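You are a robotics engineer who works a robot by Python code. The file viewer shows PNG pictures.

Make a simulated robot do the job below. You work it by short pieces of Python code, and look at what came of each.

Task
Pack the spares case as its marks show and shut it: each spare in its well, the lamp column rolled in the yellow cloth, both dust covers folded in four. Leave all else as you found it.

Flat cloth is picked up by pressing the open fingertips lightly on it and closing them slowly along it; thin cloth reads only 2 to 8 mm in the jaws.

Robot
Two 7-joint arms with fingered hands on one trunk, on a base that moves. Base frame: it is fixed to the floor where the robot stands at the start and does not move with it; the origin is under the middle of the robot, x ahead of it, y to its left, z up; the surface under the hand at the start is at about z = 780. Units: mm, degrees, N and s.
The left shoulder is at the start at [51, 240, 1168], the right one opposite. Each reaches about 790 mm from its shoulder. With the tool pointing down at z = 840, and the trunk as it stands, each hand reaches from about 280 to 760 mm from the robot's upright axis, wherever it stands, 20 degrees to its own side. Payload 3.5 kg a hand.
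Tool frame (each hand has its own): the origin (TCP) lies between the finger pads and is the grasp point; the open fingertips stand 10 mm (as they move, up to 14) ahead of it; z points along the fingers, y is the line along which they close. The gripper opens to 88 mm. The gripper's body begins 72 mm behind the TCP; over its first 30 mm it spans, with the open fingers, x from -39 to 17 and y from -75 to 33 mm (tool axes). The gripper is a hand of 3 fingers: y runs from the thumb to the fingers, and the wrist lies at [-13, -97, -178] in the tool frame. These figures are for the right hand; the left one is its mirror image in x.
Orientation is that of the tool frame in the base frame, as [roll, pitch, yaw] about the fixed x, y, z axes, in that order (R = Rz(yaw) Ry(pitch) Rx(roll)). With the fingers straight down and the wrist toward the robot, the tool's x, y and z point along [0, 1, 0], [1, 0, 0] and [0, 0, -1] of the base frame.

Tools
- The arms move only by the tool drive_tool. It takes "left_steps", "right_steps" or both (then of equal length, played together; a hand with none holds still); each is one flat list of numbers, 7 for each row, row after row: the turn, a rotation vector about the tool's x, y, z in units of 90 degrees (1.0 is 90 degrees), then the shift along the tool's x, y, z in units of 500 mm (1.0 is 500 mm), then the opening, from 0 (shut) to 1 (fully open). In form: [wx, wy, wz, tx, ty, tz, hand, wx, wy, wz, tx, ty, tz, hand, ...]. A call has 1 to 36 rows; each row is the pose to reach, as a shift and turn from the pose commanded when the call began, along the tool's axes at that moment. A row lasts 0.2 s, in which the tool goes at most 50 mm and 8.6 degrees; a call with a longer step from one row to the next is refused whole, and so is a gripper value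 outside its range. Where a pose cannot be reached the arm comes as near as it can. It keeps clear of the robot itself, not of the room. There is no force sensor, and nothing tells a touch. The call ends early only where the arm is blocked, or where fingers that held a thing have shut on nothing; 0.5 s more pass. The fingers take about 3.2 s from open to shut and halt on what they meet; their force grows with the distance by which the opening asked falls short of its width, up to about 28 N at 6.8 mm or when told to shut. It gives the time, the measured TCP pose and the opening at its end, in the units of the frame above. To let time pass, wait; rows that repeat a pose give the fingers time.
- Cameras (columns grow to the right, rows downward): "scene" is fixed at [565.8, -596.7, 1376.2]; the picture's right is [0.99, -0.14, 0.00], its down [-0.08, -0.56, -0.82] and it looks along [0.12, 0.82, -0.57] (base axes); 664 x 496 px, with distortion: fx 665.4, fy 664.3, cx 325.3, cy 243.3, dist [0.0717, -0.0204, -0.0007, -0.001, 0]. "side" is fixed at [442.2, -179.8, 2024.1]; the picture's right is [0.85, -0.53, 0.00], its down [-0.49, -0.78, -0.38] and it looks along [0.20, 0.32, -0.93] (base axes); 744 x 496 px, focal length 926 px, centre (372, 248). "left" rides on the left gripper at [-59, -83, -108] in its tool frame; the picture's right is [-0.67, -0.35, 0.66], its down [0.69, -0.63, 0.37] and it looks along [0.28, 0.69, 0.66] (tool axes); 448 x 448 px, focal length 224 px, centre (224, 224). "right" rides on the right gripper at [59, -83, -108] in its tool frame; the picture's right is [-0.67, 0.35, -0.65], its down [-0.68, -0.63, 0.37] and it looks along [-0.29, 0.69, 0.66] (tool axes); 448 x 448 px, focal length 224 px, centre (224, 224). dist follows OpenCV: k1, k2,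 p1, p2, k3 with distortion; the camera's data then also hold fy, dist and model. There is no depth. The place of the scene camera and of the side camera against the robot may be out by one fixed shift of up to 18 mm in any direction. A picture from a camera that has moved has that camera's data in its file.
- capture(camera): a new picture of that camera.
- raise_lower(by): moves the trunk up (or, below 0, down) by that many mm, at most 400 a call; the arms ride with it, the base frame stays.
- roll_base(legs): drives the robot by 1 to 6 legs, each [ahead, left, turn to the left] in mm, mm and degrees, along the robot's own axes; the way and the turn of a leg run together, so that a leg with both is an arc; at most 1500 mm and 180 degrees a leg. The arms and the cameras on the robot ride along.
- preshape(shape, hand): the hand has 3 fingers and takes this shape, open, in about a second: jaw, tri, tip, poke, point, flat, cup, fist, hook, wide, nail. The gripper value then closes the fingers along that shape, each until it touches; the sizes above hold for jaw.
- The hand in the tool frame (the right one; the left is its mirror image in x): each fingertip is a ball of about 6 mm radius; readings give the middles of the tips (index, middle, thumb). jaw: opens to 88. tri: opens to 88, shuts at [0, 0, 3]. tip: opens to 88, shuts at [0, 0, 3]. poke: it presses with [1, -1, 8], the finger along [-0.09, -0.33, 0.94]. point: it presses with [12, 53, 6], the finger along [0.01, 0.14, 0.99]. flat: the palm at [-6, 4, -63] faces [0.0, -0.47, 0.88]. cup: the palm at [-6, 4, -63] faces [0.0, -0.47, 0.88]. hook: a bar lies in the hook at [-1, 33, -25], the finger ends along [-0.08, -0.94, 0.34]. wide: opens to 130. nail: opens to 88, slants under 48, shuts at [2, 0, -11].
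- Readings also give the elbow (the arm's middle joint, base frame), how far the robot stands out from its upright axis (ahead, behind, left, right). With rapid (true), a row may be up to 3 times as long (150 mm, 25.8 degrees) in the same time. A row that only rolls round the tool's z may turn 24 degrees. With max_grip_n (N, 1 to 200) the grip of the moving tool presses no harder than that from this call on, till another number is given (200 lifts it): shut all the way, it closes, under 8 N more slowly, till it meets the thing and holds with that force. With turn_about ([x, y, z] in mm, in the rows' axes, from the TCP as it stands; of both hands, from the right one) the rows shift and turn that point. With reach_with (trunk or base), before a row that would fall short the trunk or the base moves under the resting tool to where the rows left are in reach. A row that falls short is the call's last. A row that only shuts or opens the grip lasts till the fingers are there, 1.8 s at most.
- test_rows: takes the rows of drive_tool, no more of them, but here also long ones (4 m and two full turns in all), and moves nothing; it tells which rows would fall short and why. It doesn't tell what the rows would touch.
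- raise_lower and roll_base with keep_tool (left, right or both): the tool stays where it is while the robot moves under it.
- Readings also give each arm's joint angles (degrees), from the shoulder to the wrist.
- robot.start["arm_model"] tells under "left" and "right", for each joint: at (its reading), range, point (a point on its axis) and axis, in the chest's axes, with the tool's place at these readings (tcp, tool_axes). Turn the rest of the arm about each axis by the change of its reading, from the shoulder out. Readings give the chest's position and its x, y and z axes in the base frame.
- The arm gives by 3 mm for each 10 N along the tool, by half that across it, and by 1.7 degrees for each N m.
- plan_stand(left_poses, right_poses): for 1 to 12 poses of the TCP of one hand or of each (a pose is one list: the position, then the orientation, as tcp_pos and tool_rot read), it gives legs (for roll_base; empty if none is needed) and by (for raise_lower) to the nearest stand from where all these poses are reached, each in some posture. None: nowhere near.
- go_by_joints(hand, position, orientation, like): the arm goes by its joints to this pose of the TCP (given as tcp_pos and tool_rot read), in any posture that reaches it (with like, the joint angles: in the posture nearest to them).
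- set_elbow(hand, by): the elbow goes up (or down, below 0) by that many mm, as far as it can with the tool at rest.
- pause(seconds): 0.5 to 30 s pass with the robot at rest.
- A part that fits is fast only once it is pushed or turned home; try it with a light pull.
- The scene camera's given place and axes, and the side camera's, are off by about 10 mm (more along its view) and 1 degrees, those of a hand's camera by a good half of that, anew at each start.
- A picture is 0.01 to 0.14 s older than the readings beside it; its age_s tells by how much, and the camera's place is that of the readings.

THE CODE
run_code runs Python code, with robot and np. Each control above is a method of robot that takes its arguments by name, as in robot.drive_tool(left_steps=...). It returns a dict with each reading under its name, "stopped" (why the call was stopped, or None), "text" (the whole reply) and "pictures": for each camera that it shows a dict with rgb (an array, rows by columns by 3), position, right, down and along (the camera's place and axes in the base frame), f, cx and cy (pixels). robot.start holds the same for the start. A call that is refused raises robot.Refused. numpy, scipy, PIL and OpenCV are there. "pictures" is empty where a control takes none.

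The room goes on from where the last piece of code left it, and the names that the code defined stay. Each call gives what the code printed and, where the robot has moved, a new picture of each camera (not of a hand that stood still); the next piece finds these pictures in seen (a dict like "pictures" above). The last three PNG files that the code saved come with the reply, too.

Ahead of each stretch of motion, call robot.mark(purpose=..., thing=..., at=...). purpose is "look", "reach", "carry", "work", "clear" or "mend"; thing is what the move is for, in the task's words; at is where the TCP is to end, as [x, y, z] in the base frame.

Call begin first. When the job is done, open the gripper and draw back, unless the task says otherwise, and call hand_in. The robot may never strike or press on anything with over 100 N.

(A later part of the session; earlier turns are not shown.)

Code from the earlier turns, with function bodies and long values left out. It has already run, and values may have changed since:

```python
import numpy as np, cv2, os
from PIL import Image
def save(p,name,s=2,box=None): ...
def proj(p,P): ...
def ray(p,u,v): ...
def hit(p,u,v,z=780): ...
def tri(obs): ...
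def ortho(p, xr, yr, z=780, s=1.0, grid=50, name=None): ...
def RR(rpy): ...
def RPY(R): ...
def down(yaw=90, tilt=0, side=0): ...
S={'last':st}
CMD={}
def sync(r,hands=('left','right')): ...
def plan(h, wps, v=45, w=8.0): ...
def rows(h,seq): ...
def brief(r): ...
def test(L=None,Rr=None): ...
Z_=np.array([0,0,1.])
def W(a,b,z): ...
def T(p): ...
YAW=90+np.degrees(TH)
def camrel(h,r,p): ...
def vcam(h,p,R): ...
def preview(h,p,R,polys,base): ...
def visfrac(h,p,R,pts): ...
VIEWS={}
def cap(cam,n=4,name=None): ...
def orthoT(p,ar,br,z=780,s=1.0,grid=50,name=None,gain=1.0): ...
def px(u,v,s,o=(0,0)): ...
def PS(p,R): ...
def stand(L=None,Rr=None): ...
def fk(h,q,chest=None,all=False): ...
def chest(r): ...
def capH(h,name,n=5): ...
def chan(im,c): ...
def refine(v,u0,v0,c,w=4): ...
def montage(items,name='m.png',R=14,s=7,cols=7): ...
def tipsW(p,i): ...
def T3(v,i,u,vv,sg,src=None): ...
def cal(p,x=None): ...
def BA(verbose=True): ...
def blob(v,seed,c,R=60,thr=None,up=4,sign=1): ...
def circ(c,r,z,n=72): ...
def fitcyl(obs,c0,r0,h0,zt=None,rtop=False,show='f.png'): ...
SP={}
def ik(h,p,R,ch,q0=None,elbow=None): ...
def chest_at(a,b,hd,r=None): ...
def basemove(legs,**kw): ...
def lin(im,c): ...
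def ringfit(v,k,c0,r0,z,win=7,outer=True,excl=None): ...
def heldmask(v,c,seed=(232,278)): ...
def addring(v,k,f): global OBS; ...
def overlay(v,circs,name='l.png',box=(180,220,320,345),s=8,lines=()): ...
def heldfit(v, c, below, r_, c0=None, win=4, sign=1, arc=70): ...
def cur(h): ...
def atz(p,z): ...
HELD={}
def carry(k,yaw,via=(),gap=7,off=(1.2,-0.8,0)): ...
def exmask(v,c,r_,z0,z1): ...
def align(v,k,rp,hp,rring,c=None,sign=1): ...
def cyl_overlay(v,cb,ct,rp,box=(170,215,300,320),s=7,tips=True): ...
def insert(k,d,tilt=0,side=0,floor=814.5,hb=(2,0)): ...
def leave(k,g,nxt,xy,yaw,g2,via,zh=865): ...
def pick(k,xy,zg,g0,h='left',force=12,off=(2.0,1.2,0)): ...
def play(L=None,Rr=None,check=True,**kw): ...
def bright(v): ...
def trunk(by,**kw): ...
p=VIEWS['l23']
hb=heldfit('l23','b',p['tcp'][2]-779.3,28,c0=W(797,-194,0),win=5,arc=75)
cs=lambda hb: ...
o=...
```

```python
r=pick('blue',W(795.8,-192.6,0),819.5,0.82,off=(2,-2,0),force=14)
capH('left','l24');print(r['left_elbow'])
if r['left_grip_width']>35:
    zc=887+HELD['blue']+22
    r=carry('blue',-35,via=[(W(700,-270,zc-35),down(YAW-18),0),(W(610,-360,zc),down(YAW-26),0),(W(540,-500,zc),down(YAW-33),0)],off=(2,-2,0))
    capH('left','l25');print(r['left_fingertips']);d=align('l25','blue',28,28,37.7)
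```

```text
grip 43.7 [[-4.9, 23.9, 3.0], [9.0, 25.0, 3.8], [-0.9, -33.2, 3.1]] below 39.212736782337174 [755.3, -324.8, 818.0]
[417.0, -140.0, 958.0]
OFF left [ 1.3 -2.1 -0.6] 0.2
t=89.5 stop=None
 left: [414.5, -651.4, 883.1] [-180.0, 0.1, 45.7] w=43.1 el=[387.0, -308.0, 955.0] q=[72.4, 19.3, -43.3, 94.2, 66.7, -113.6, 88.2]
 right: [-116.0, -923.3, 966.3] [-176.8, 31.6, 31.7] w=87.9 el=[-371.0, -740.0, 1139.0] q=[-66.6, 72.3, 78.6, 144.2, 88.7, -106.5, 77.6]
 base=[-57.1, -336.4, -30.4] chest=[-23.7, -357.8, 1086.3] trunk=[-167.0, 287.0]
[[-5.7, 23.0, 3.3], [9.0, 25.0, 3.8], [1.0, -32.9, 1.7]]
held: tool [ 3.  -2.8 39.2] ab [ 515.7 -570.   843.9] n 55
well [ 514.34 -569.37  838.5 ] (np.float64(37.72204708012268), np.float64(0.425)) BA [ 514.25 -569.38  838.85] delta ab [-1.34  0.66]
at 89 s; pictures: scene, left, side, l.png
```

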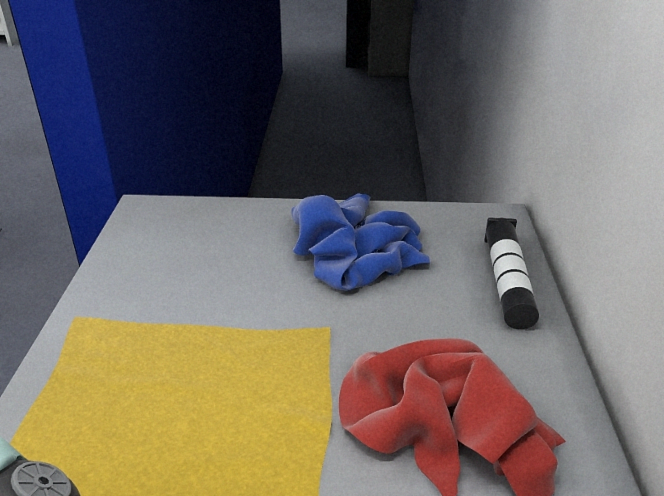

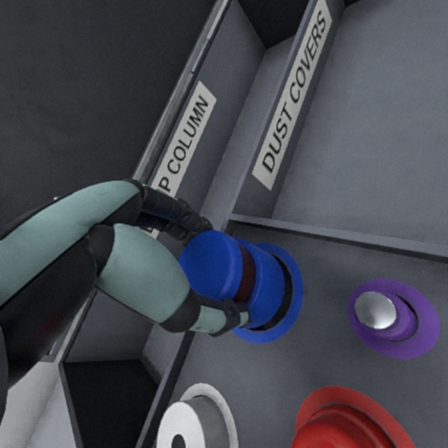

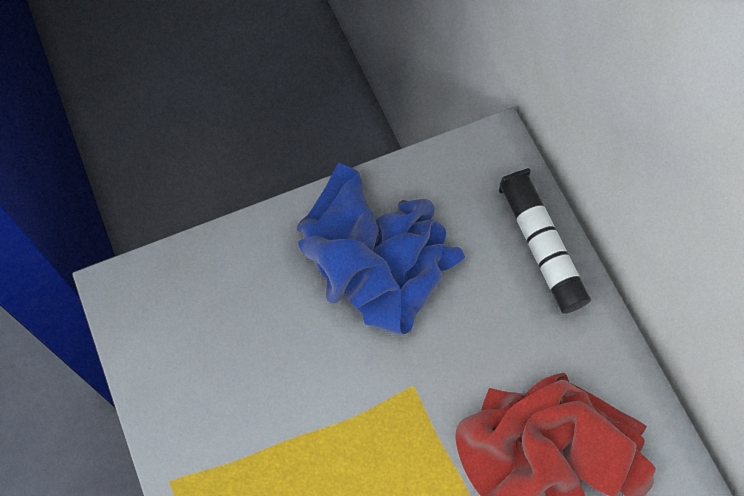

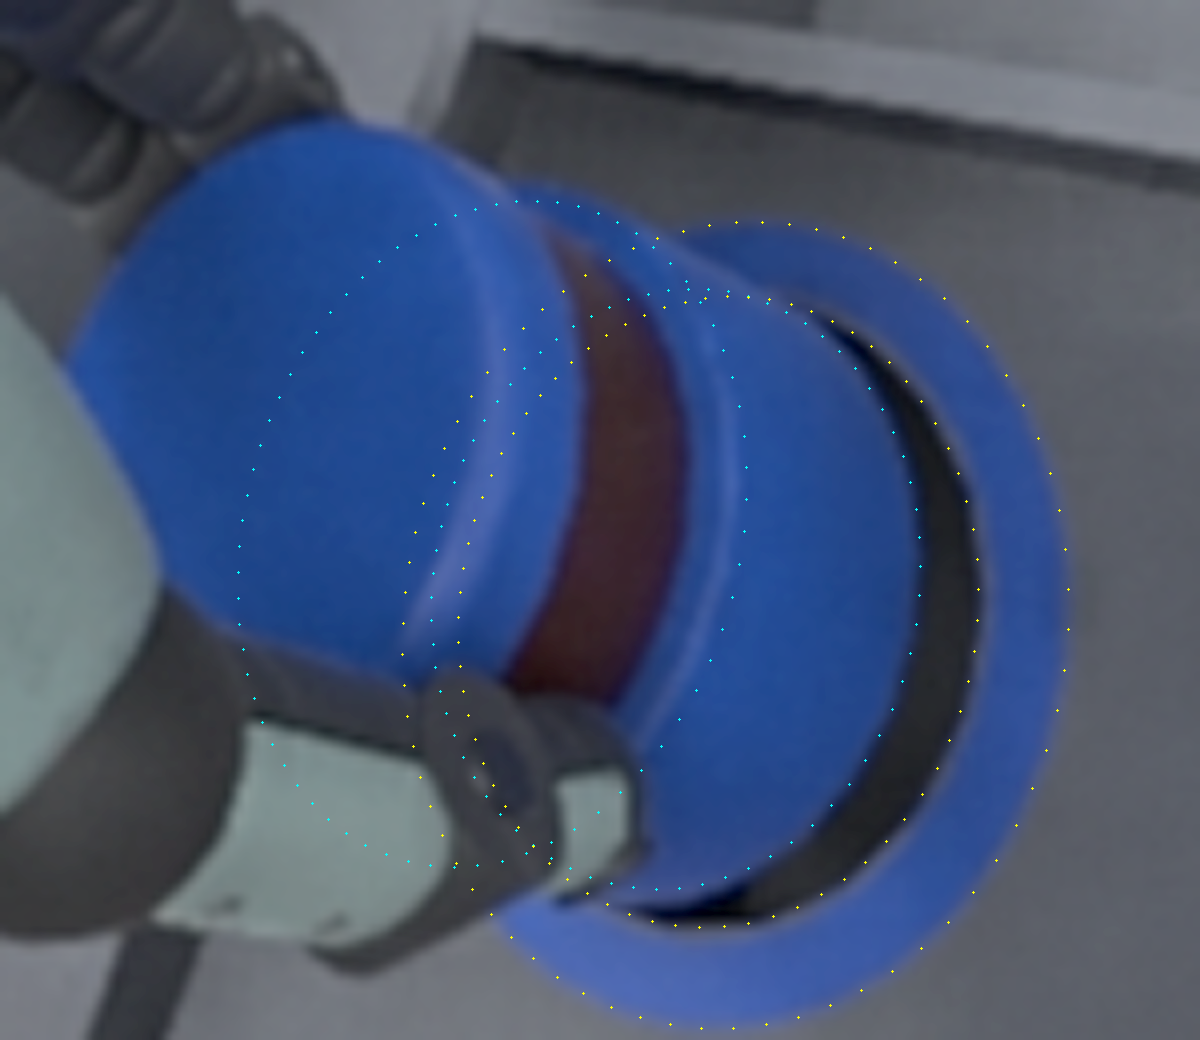

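```python
r=insert('blue',d,hb=(3,-2.8))
capH('left','l26');print(r['left_fingertips']);save(VIEWS[bright('l26')],'l.png',6,(160,205,330,355))
```

```text
t=91.4 stop=None
 left: [413.7, -650.0, 854.0] [-180.0, 0.2, 45.7] w=43.1 el=[382.0, -300.0, 941.0] q=[69.5, 19.2, -45.2, 93.7, 62.3, -109.2, 86.5]
 right: [-115.9, -923.4, 966.2] [-176.8, 31.6, 31.7] w=87.9 el=[-371.0, -740.0, 1139.0] q=[-66.6, 72.3, 78.6, 144.2, 88.7, -106.5, 77.6]
 base=[-57.1, -336.4, -30.4] chest=[-23.7, -357.8, 1086.3] trunk=[-167.0, 287.0]
[[-5.7, 23.0, 3.3], [9.0, 25.0, 3.8], [1.0, -32.9, 1.7]]
at 91 s; pictures: scene, left, side, l.png
```

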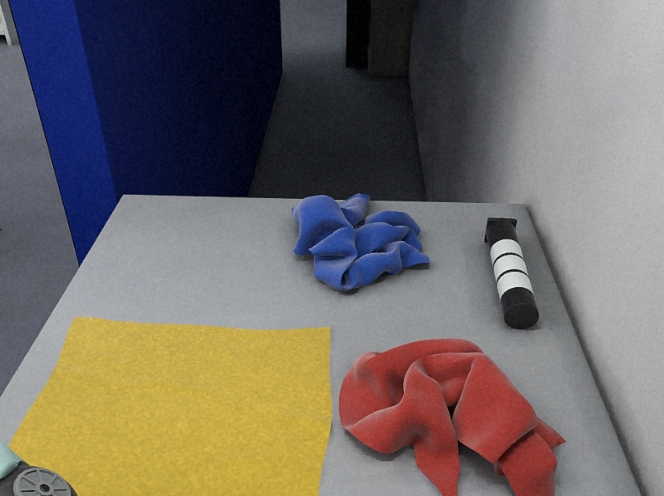

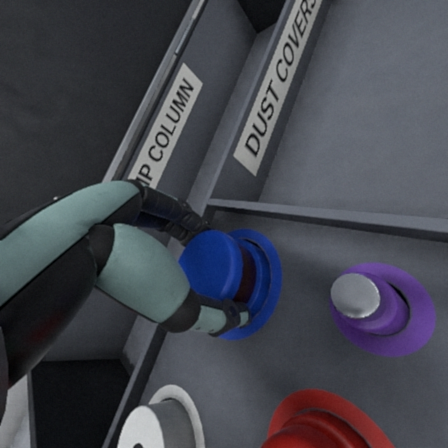

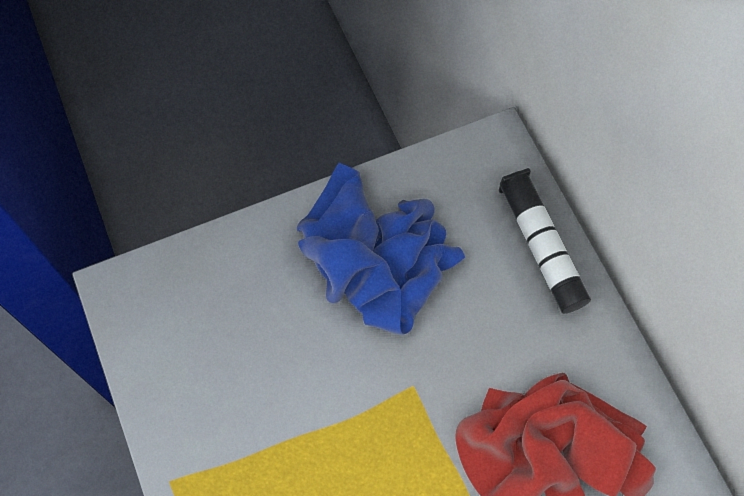

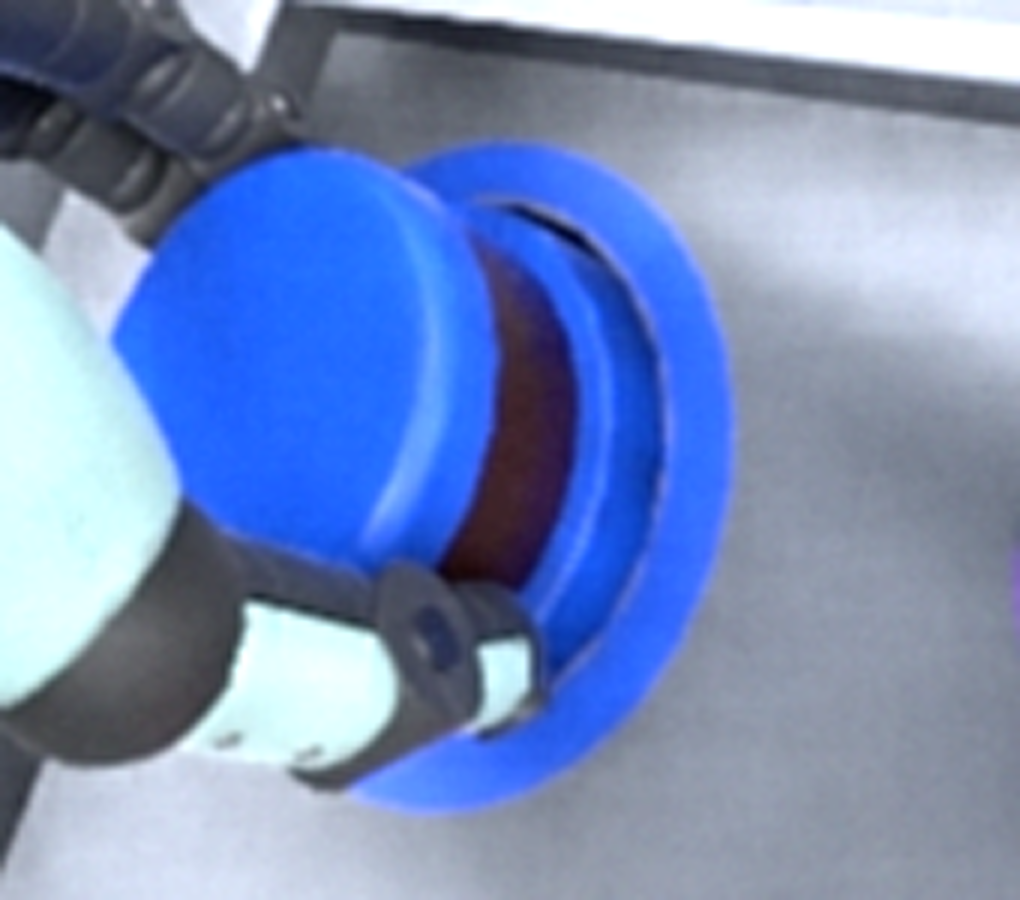

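```python
r=leave('blue',0.72,'orange',W(785.6,-335,0),-19,0.54,[W(530,-520,925),W(670,-335,920)],zh=868)
capH('left','l27')
SP['orange']=fitcyl([('l27',blob('l27',proj(cal('l27'),W(785.6-8,-335-5,795)),'o',R=50))],W(785.6,-335,0),13.6,45)
```

```text
OFF left [ 2.1 -1.9 -0.9] 0.3
t=96.7 stop=None
 left: [721.6, -462.0, 867.1] [179.7, 0.1, 61.6] w=47.6 el=[430.0, -214.0, 990.0] q=[70.3, 38.6, -23.8, 57.6, 62.6, -82.5, 42.4]
 right: [-115.7, -923.2, 966.4] [-176.8, 31.6, 31.7] w=87.9 el=[-372.0, -740.0, 1139.0] q=[-66.6, 72.2, 78.6, 144.1, 88.6, -106.3, 77.4]
 base=[-57.1, -336.4, -30.4] chest=[-23.0, -357.2, 1086.3] trunk=[-167.0, 287.0]
ab [ 787.9 -334.9] xy [ 721.9 -460.4] d 29.0 h 42.9 dtop  med 0.2
at 97 s; pictures: scene, left, side, f.png
```

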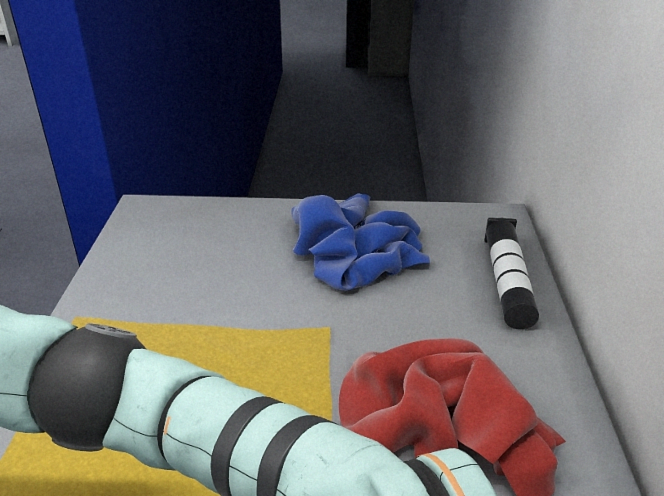

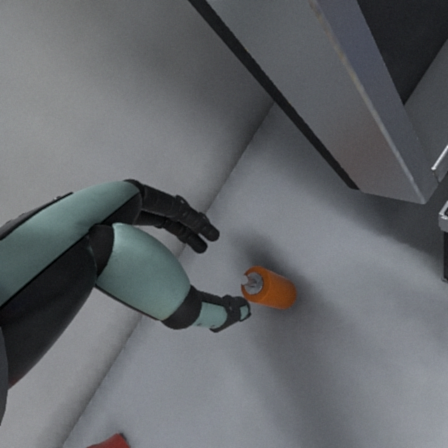

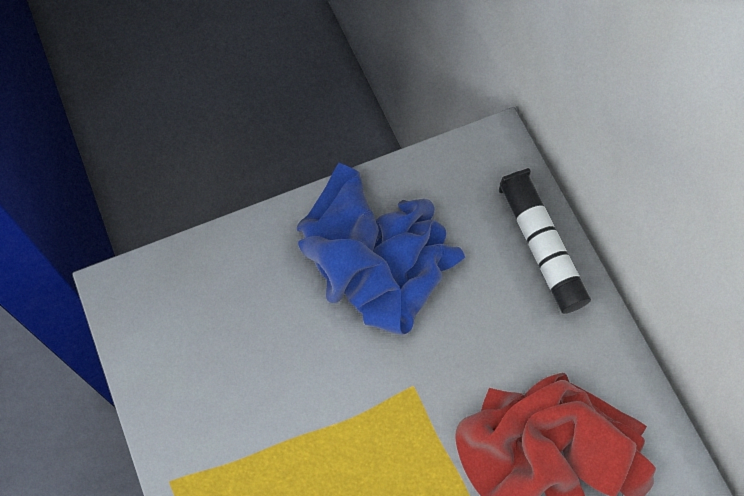

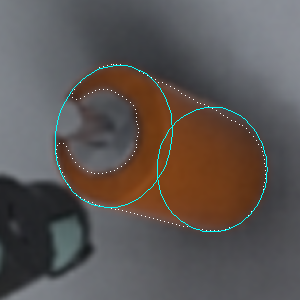

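```python
CMD['left'][0]=np.array(S['last']['left_tcp_pos'])
r=pick('orange',W(787.6,-335,0),818.5,0.5,off=(2,0.5,0))
capH('left','l28');print(r['left_elbow'])
if r['left_grip_width']>12:
    zc=887+HELD['orange']+22
    r=carry('orange',-14,via=[(W(690,-320,zc-40),None,0),(W(560,-350,zc),down(YAW-16),0),(W(460,-420,zc),None,0)],off=(2,0.5,0))
    capH('left','l29');print(r['left_fingertips']);d=align('l29','orange',13.8,44,22.9)
```

```text
grip 22.7 [[-5.1, 15.1, 3.2], [8.9, 16.4, 3.3], [0.1, -18.6, 1.9]] below 39.3127367823372 [719.7, -460.9, 818.1]
[422.0, -213.0, 969.0]
t=103.4 stop=None
 left: [350.7, -510.8, 883.5] [179.9, 0.0, 66.8] w=20.4 el=[441.0, -233.0, 1042.0] q=[83.8, 42.5, -67.5, 130.0, 96.3, -135.0, 153.9]
 right: [-116.0, -923.3, 966.3] [-176.8, 31.6, 31.7] w=87.9 el=[-371.0, -740.0, 1139.0] q=[-66.6, 72.3, 78.6, 144.1, 88.7, -106.4, 77.5]
 base=[-57.1, -336.4, -30.4] chest=[-23.8, -357.3, 1086.1] trunk=[-167.0, 287.0]
[[-5.1, 15.1, 3.2], [9.3, 16.3, 2.3], [0.3, -18.6, 3.4]]
held: tool [ 2.8  1.4 39.3] ab [ 432.3 -443.6  844.2] n 60
well [ 432.09 -443.08  838.5 ] (np.float64(22.881065532215228), np.float64(0.6166666666666667)) BA [ 432.45 -444.11  838.8 ] delta ab [-0.22  0.49]
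at 103 s; pictures: scene, left, side, l.png
```

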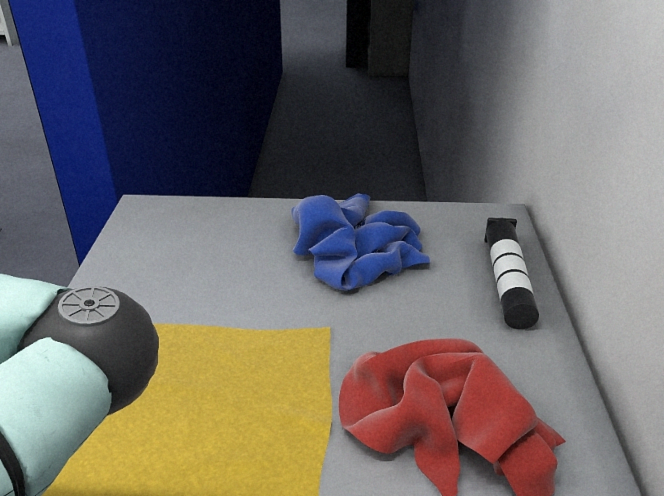

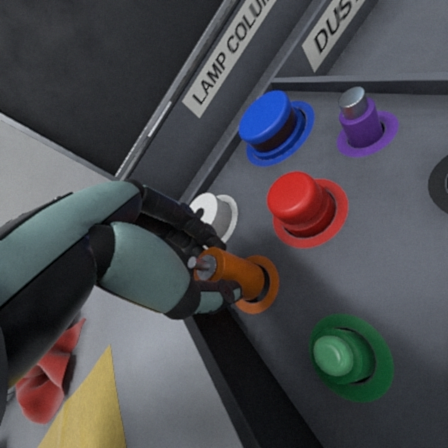

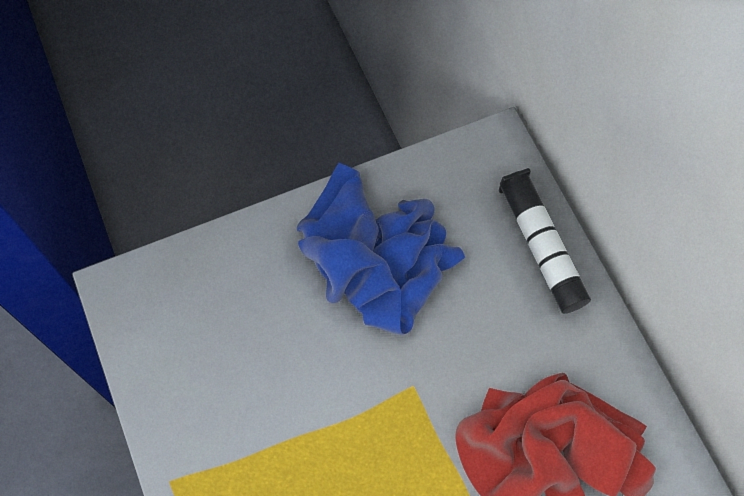

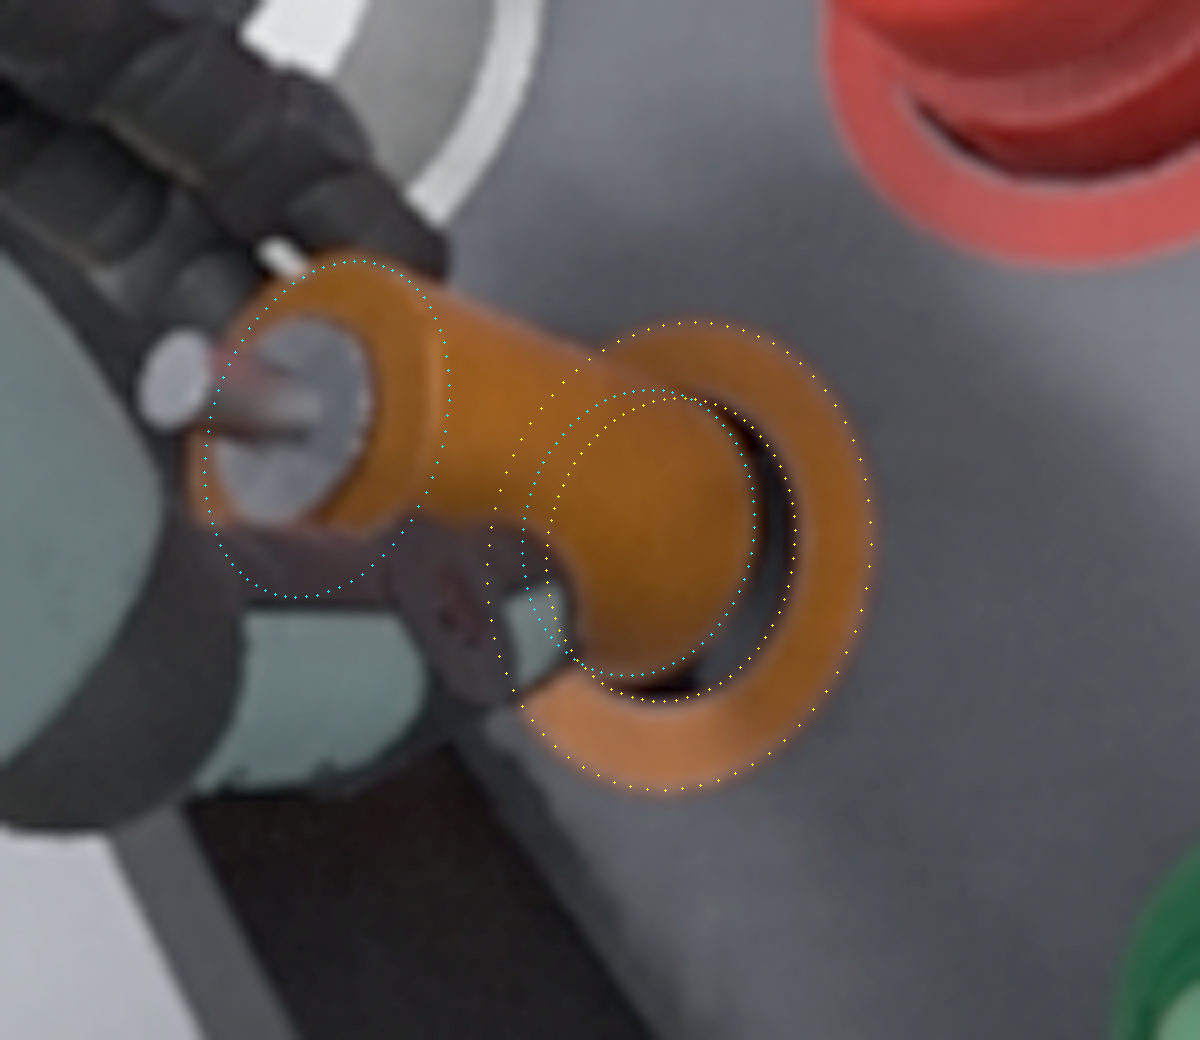

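```python
r=insert('orange',d,hb=(2.8,1.4))
capH('left','l30');print(r['left_fingertips']);save(VIEWS[bright('l30')],'l.png',3)
# column, from the fixed cameras and the left hand's pictures
sc4=cap('scene',8,'sc4');si4=cap('side',8,'si4')
a=[orthoT(cal(v),(840,980),(130,430),z=803,s=3,grid=20) for v in('si4','sc4')]
Image.fromarray(np.vstack(a)).save('o.png')
save(si4,'si.png',7,(480,155,610,325))
```

```text
t=104.8 stop=None
 left: [350.9, -510.8, 853.6] [-180.0, 0.0, 66.7] w=20.4 el=[435.0, -228.0, 1011.0] q=[78.0, 40.8, -68.1, 128.8, 89.1, -134.3, 151.4]
 right: [-115.8, -923.3, 966.3] [-176.8, 31.6, 31.7] w=87.9 el=[-371.0, -741.0, 1139.0] q=[-66.6, 72.4, 78.4, 144.1, 88.5, -106.4, 77.6]
 base=[-57.1, -336.4, -30.4] chest=[-23.9, -357.2, 1086.7] trunk=[-167.0, 287.0]
[[-5.1, 15.1, 3.2], [9.3, 16.3, 2.3], [0.3, -18.6, 3.4]]
at 105 s; pictures: scene, left, side, l.png, o.png, si.png
```

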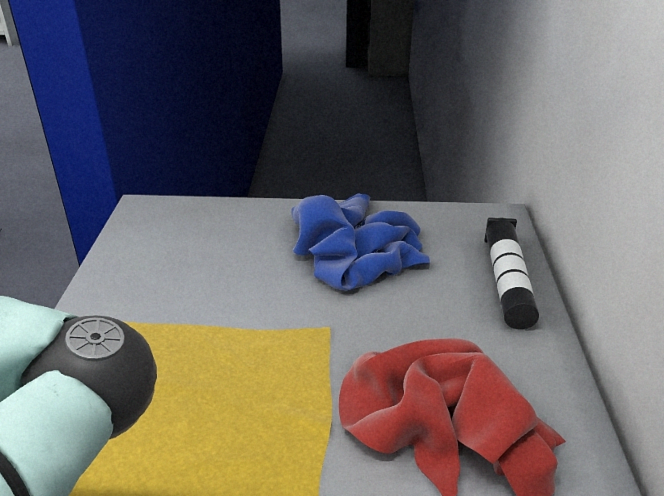

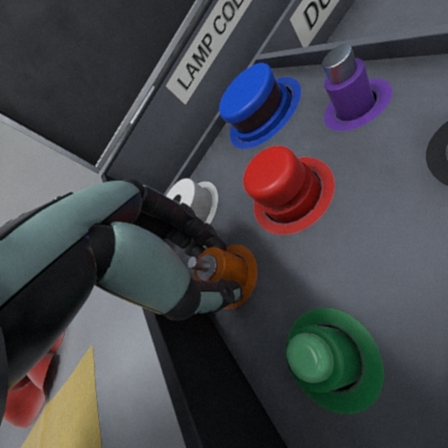

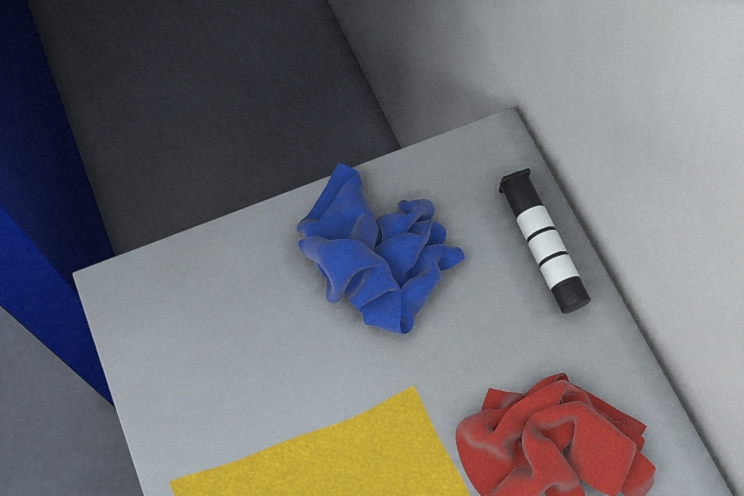

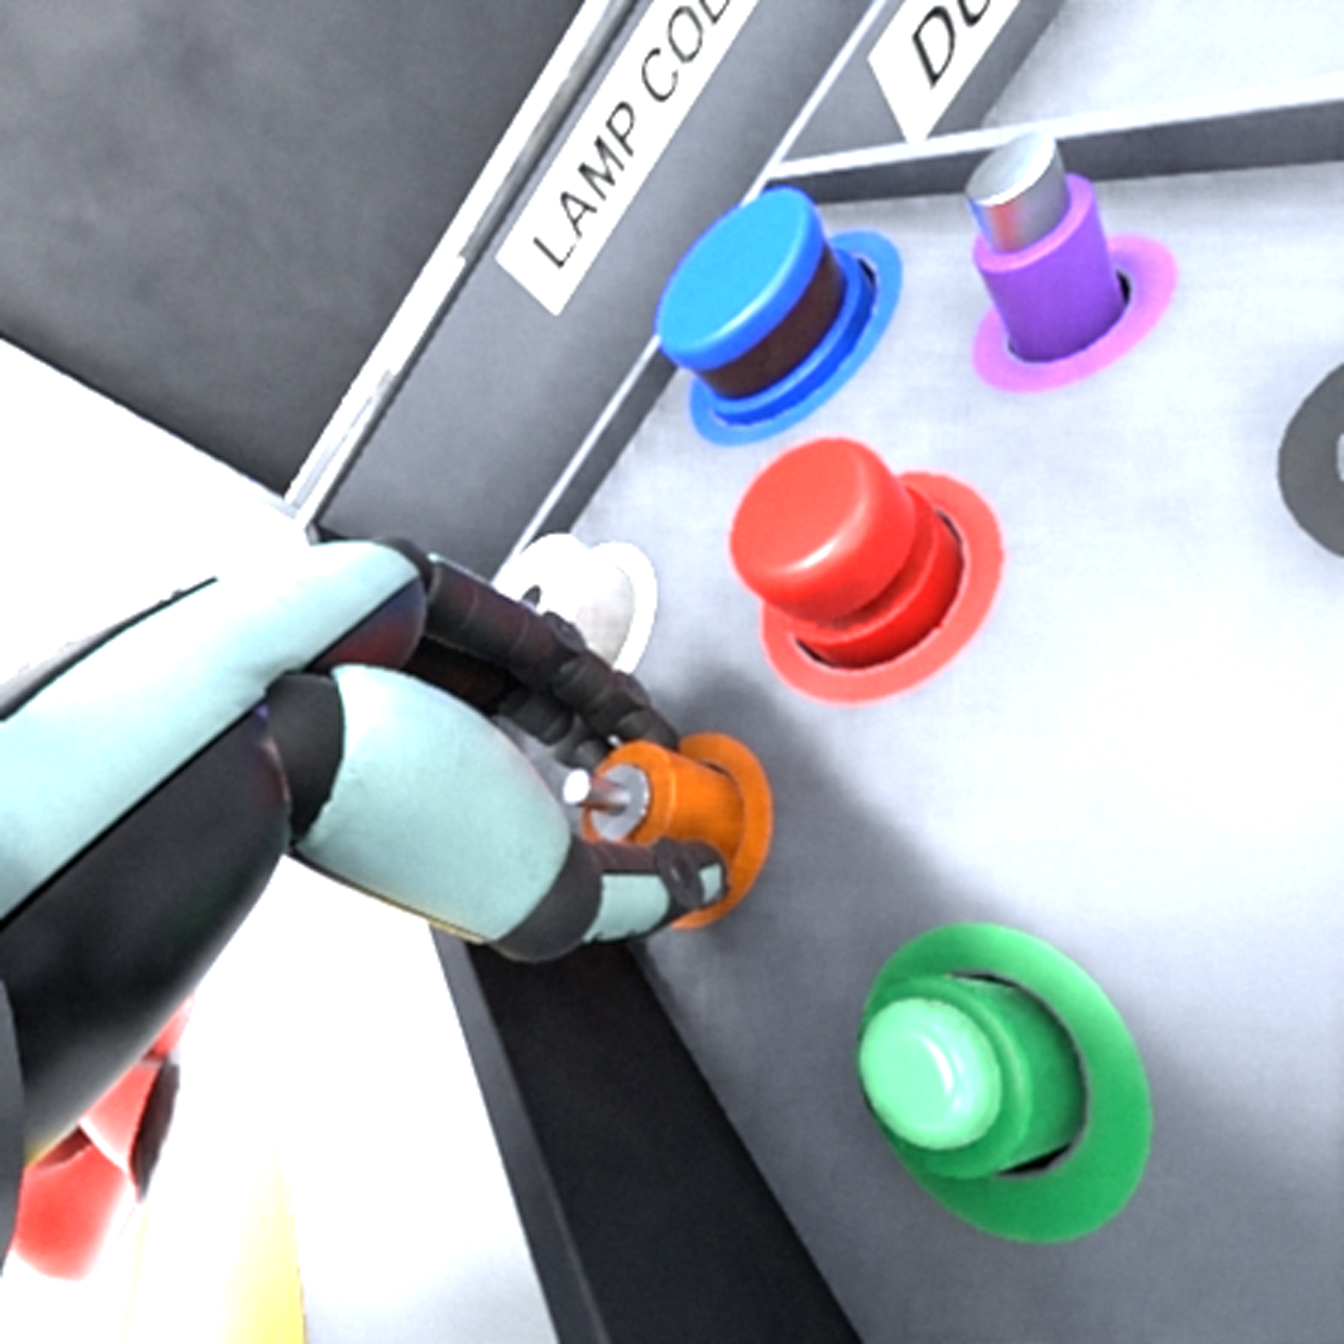

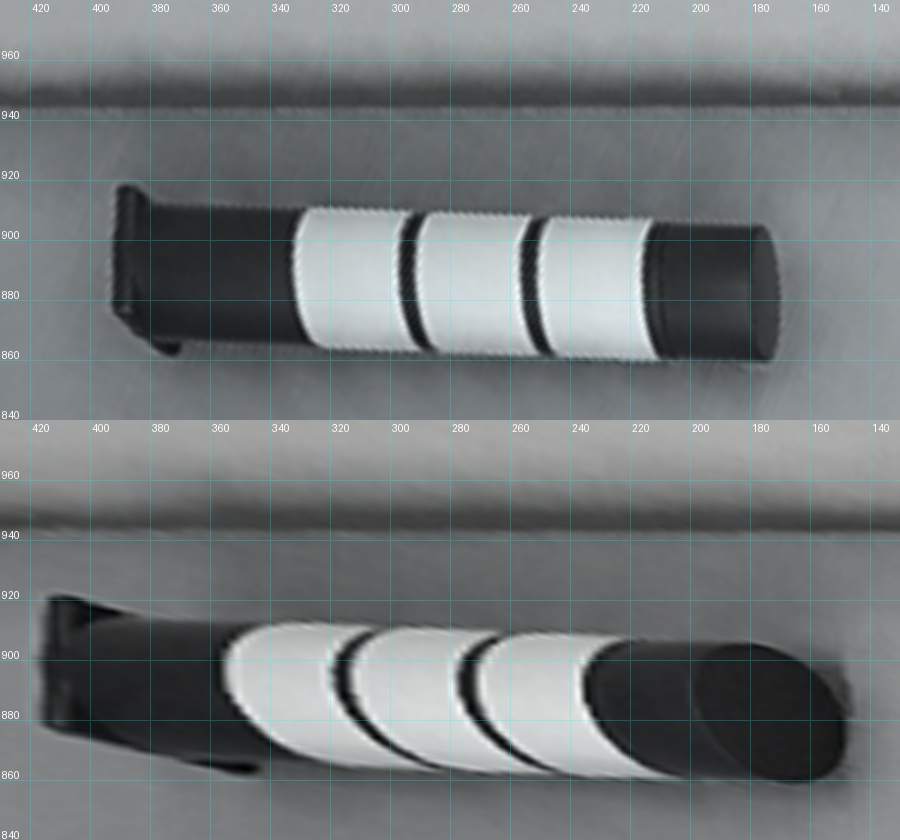

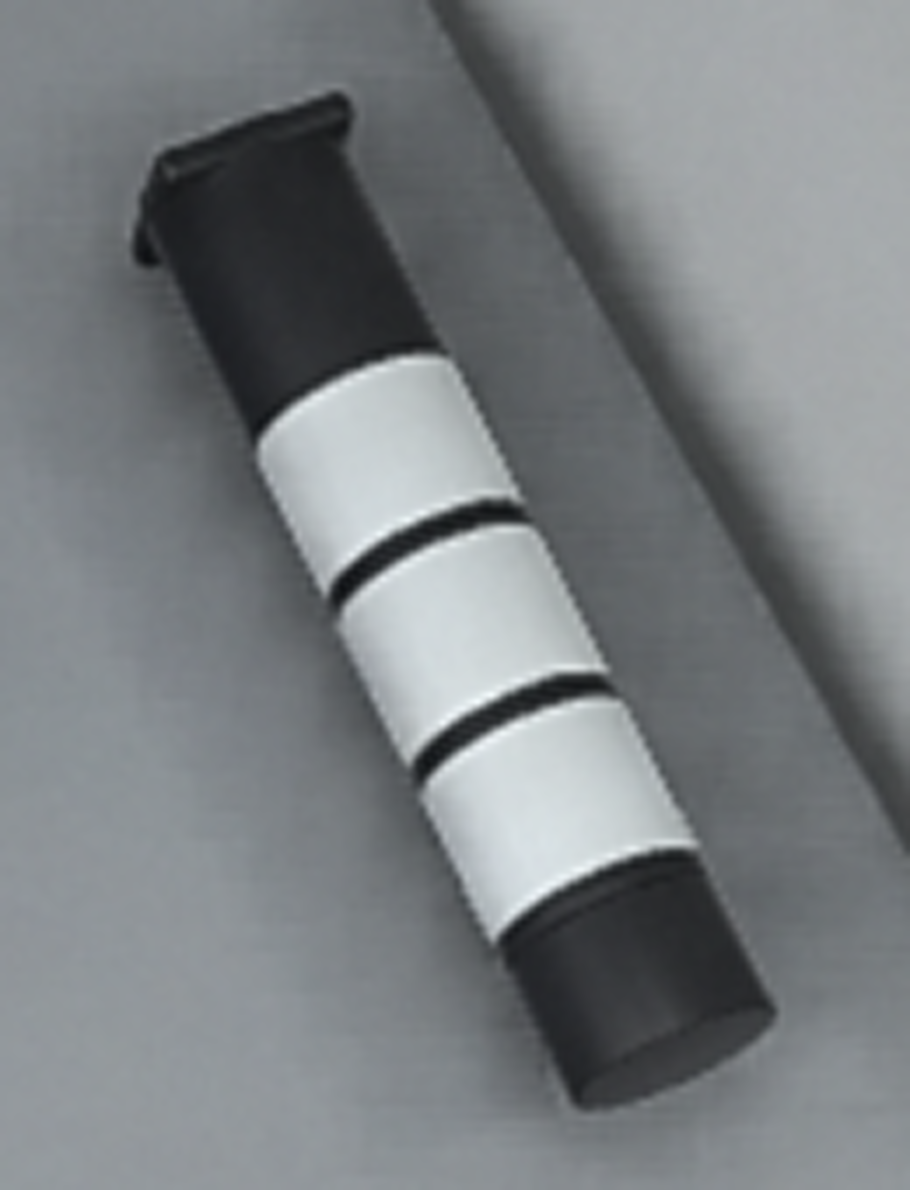

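```python
def vert(o1,o2):
    (v1,u1,w1),(v2,u2,w2)=o1,o2;p,q=cal(v1),cal(v2);d,e=ray(p,u1,w1)[:2],ray(q,u2,w2)[:2]
    t=np.linalg.solve(np.stack([d,-e],1),q['position'][:2]-p['position'][:2]);return T(np.r_[p['position'][:2]+t[0]*d,0]).round()
print('partition edges',vert(('sc4',44,130),('si4',56,357)),vert(('sc4',92,110),('si4',40,250)))
def t3(*obs,s=3):
    X,e=tri([(cal(v),*px(u,w,s)) for v,u,w in obs]);print(T(X).round(1),e);return X
print('dust bay back right floor');t3(('l9',861,131),('l22',669,194),('l4',1226,27))
print('divider top right end');t3(('l9',799,20),('l22',598,113))
print('col bay back right floor');t3(('l9',693,214),('l4',989,110))
print('rim back right');t3(('l9',592,92),('l22',441,177))
print('divider junction top');t3(('l5',680,470),('l4',902,520),('l13',630,312))
print('rim front left outer');print(T(hit(cal('l15'),*px(1165,840,3),887)),T(hit(cal('l15'),*px(1222,905,3),779)))
print('front rim inner',[T(hit(cal('l22'),*px(u,v,3),887)).round() for u,v in((1042,0),(920,620),(785,1343))])
print('rim back left');t3(('l7',640,275),('l16',403,175))
ims=[orthoT(cal(v),(240,700),(-260,230),z=780.5,s=1.4) for v in('l16','l15','r0','sc4')]
Image.fromarray(np.vstack([np.hstack(ims[:2]),np.hstack(ims[2:])])).save('o.png')
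```

```text
partition edges [243. 317.   0.] [300. 349.   0.]
dust bay back right floor
[ 557.8 -956.9  788.1] [array([ 0.2, -0.7]), array([-0.1,  0.9]), array([ 0.2, -0.4])]
divider top right end
[ 560.7 -957.3  848.2] [array([ 0. , -0.1]), array([0. , 0.1])]
col bay back right floor
[ 690.5 -960.1  788.2] [array([0. , 0.1]), array([ 0. , -0.1])]
rim back right
[ 676.3 -942.7  885.5] [array([ 0. , -0.4]), array([0. , 0.3])]
divider junction top
[ 558.2 -623.7  850. ] [array([-0.8, -0.1]), array([-0.1,  0.5]), array([ 0.7, -0.4])]
rim front left outer
[ 280.97 -401.26  887.  ] [ 283.4  -403.64  779.  ]
front rim inner [array([ 286., -716.,  887.]), array([ 287., -600.,  887.]), array([ 287., -522.,  887.])]
rim back left
[ 704.4 -407.1  883. ] [array([-0.2, -0.8]), array([0.2, 0.6])]
at 105 s; pictures: o.png
```

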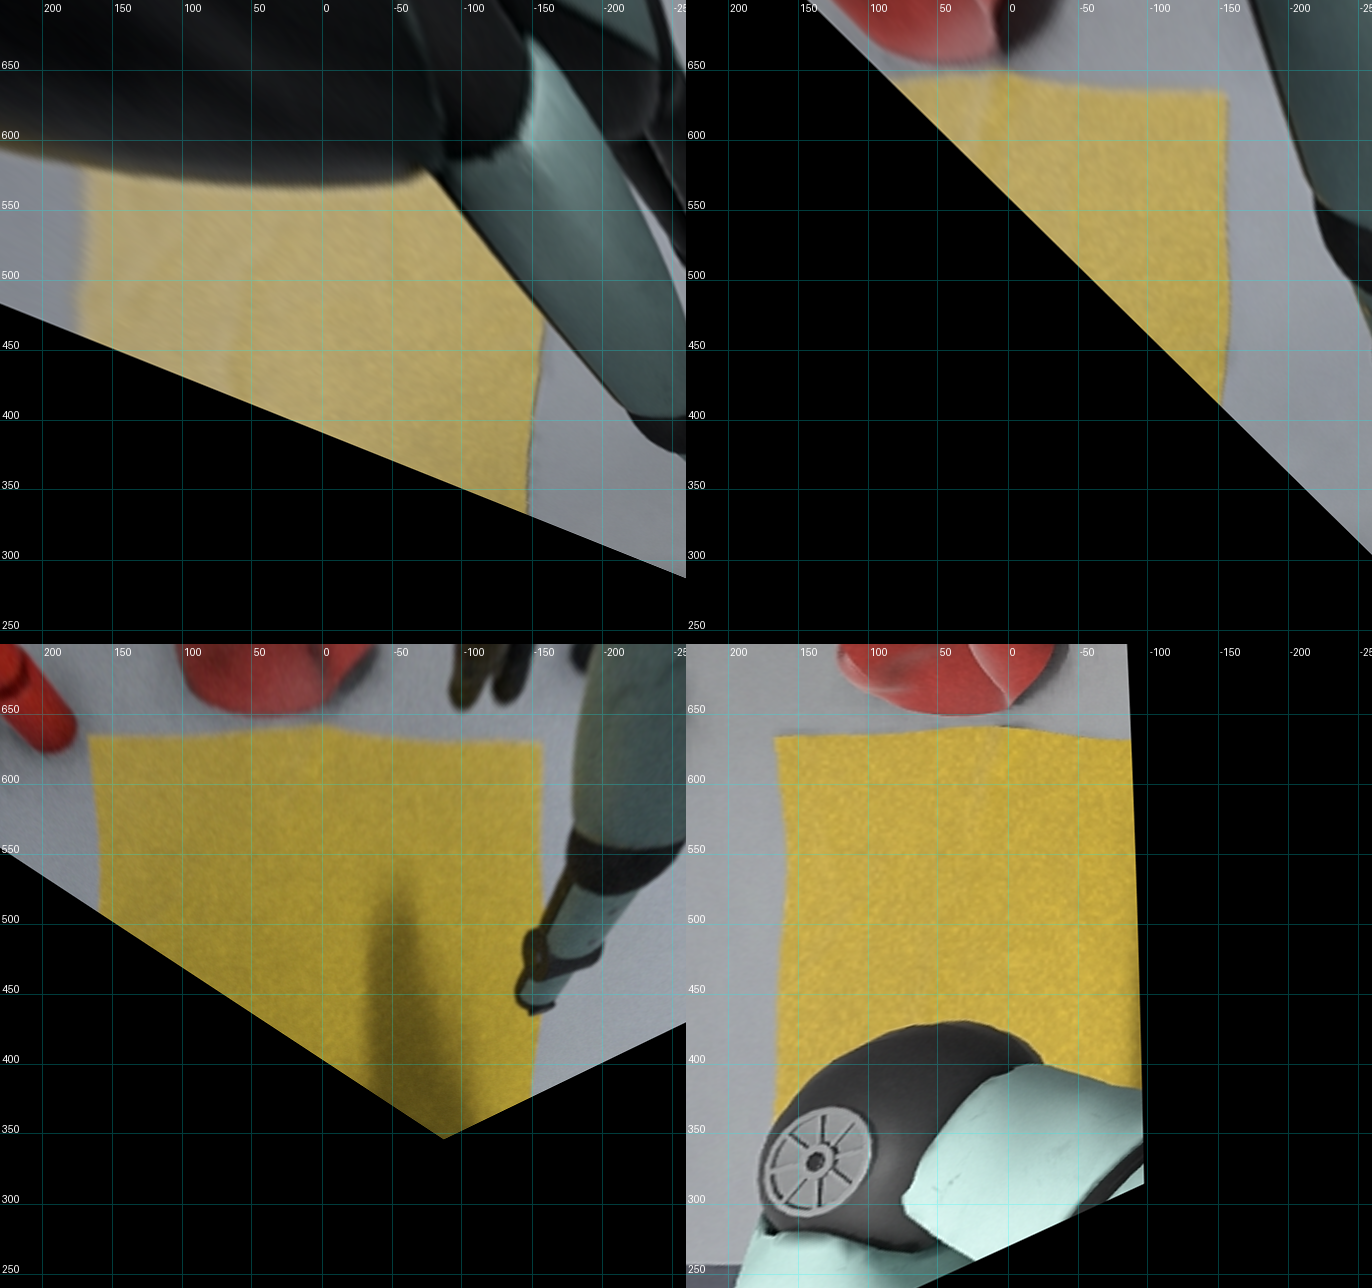

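```python
c=cur('left');robot.mark(purpose='clear',thing='orange spare',at=list(atz(c,895)))
play(L=plan('left',[(None,None,0.44),(atz(c,895),None,0.44,35)]),quiet=True)
robot.mark(purpose='reach',thing='lamp column',at=list(W(886,282,805)))
Rc=down(YAW+1.7,18)
r=play(L=plan('left',[(W(460,-425,925),None,0.5),(W(620,-250,945),down(YAW-8,9),0.6),(W(810,-59,950),Rc,0.72)]))
def toward(a,b,hd=None):
    x,y,t=S['last']['robot x, y, heading'];d=W(a,b,0)[:2]-[x,y];c_,s_=np.cos(np.radians(t)),np.sin(np.radians(t))
    legs=[[c_*d[0]+s_*d[1],-s_*d[0]+c_*d[1],0]] if np.linalg.norm(d)>5 else []
    if hd is not None and abs(hd-t)>1: legs.append([0,0,hd-t])
    return legs
r=basemove(toward(0,0));print(T(np.r_[r['robot x, y, heading'][:2],0]),T(np.array(r['left_tcp_pos'])))
capH('left','l31')
```

```text
OFF left [-1.5  1.6 -2.1] 0.4
t=110.8 stop=None
 left: [787.7, -190.3, 947.9] [161.9, 0.3, 82.4] w=65.8 el=[395.0, -15.0, 1045.0] q=[49.3, 76.4, -22.3, 75.6, 65.8, -60.8, 52.5]
 right: [-115.3, -922.3, 966.9] [-176.8, 31.7, 31.7] w=87.9 el=[-371.0, -741.0, 1140.0] q=[-66.6, 72.5, 78.2, 144.0, 88.4, -106.3, 77.6]
 base=[-57.1, -336.4, -30.4] chest=[-23.4, -355.8, 1087.1] trunk=[-167.0, 287.0]
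t=113.5 stop=None
 left: [853.8, 142.2, 947.7] [161.9, 0.4, 81.8] w=65.8 el=[463.0, 321.0, 1045.0] q=[49.3, 76.4, -22.3, 75.6, 65.8, -60.8, 52.4]
 right: [-57.0, -580.1, 967.5] [-176.9, 31.7, 31.0] w=87.9 el=[-311.0, -397.0, 1140.0] q=[-66.6, 72.4, 78.3, 144.0, 88.4, -106.3, 77.6]
 base=[6.7, 2.3, -30.9] chest=[41.0, -14.5, 1087.1] trunk=[-168.0, 287.0]
[6.23 3.37 0.  ] [818.62 281.17 947.7 ]
at 114 s; pictures: scene, right, left, side
```

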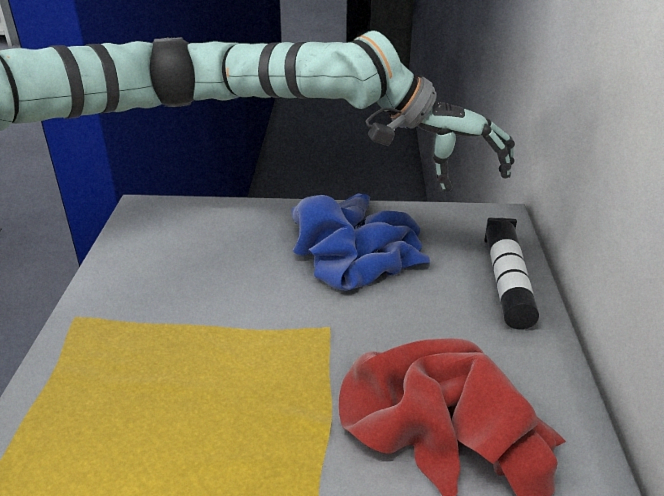

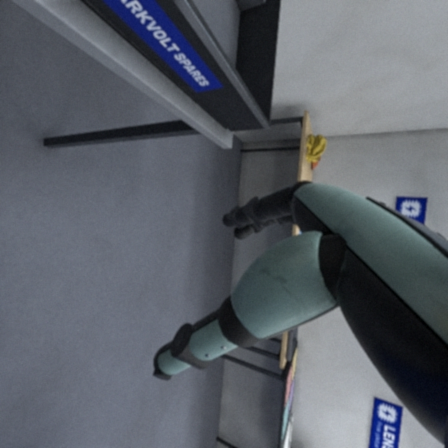

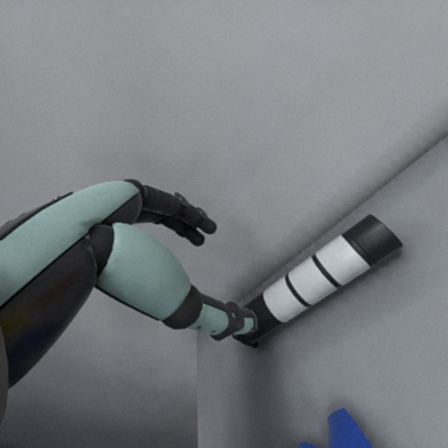

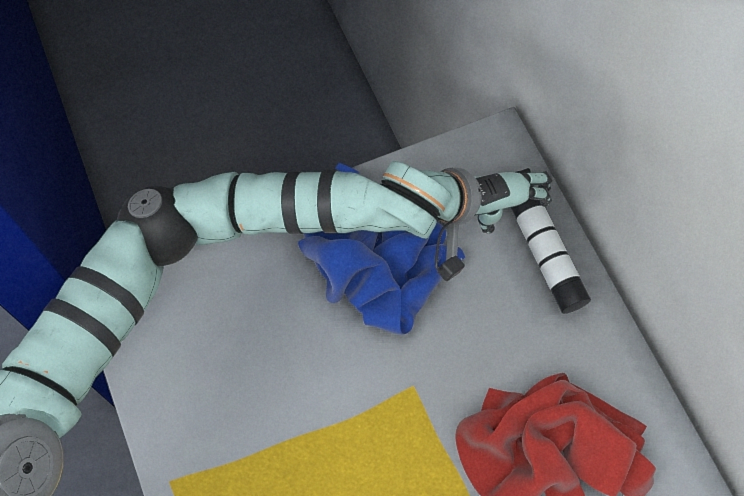

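```python
sc5=cap('scene',6,'sc5');si5=cap('side',6,'si5')
def hcyl(a0,b0,a1,b1,z,r_):
    t=np.linspace(0,2*np.pi,48);e=W(a1-a0,b1-b0,0);e/=np.linalg.norm(e);n=np.cross(e,Z_)
    f=lambda c:c+r_*(np.outer(np.cos(t),n)+np.outer(np.sin(t),Z_))
    return f(W(a0,b0,z)),f(W(a1,b1,z))
def showcyl(v,cy,box,s):
    p=cal(v);im=cv2.resize(p['rgb'][box[1]:box[3],box[0]:box[2]],None,fx=s,fy=s,interpolation=cv2.INTER_CUBIC);im=(255*(im/255.)**0.7).astype(np.uint8)
    f=lambda P:((proj(p,P)-box[:2]+.5)*s-.5).round().astype(np.int32)
    cv2.polylines(im,[cv2.convexHull(f(np.vstack(cy))),f(cy[0]),f(cy[1])],True,(0,255,255),1)
    if 'tips' in VIEWS['l31']:
        for i in range(3): cv2.circle(im,tuple(f(tipsW(VIEWS['l31'],i)[None])[0]),3,(255,255,0),1)
    return im
cy=hcyl(882,175,889,385,801.5,22.5)
Image.fromarray(np.hstack([showcyl('l31',cy,(180,180,420,380),3),showcyl('sc5',cy,(420,140,560,340),3),showcyl('si5',cy,(470,130,610,330),3)])).save('f.png')
s=plan('left',[(W(870,282,860),Rc,None),(W(885,282,805),None,None)]);test(L=s);
```

```text
every row is in reach
left fingertips at the last pose, as now bent (base frame): [[954.0, 122.0, 814.0], [957.0, 136.0, 815.0], [884.0, 137.0, 791.0]]
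at 114 s; pictures: scene, side, f.png
```

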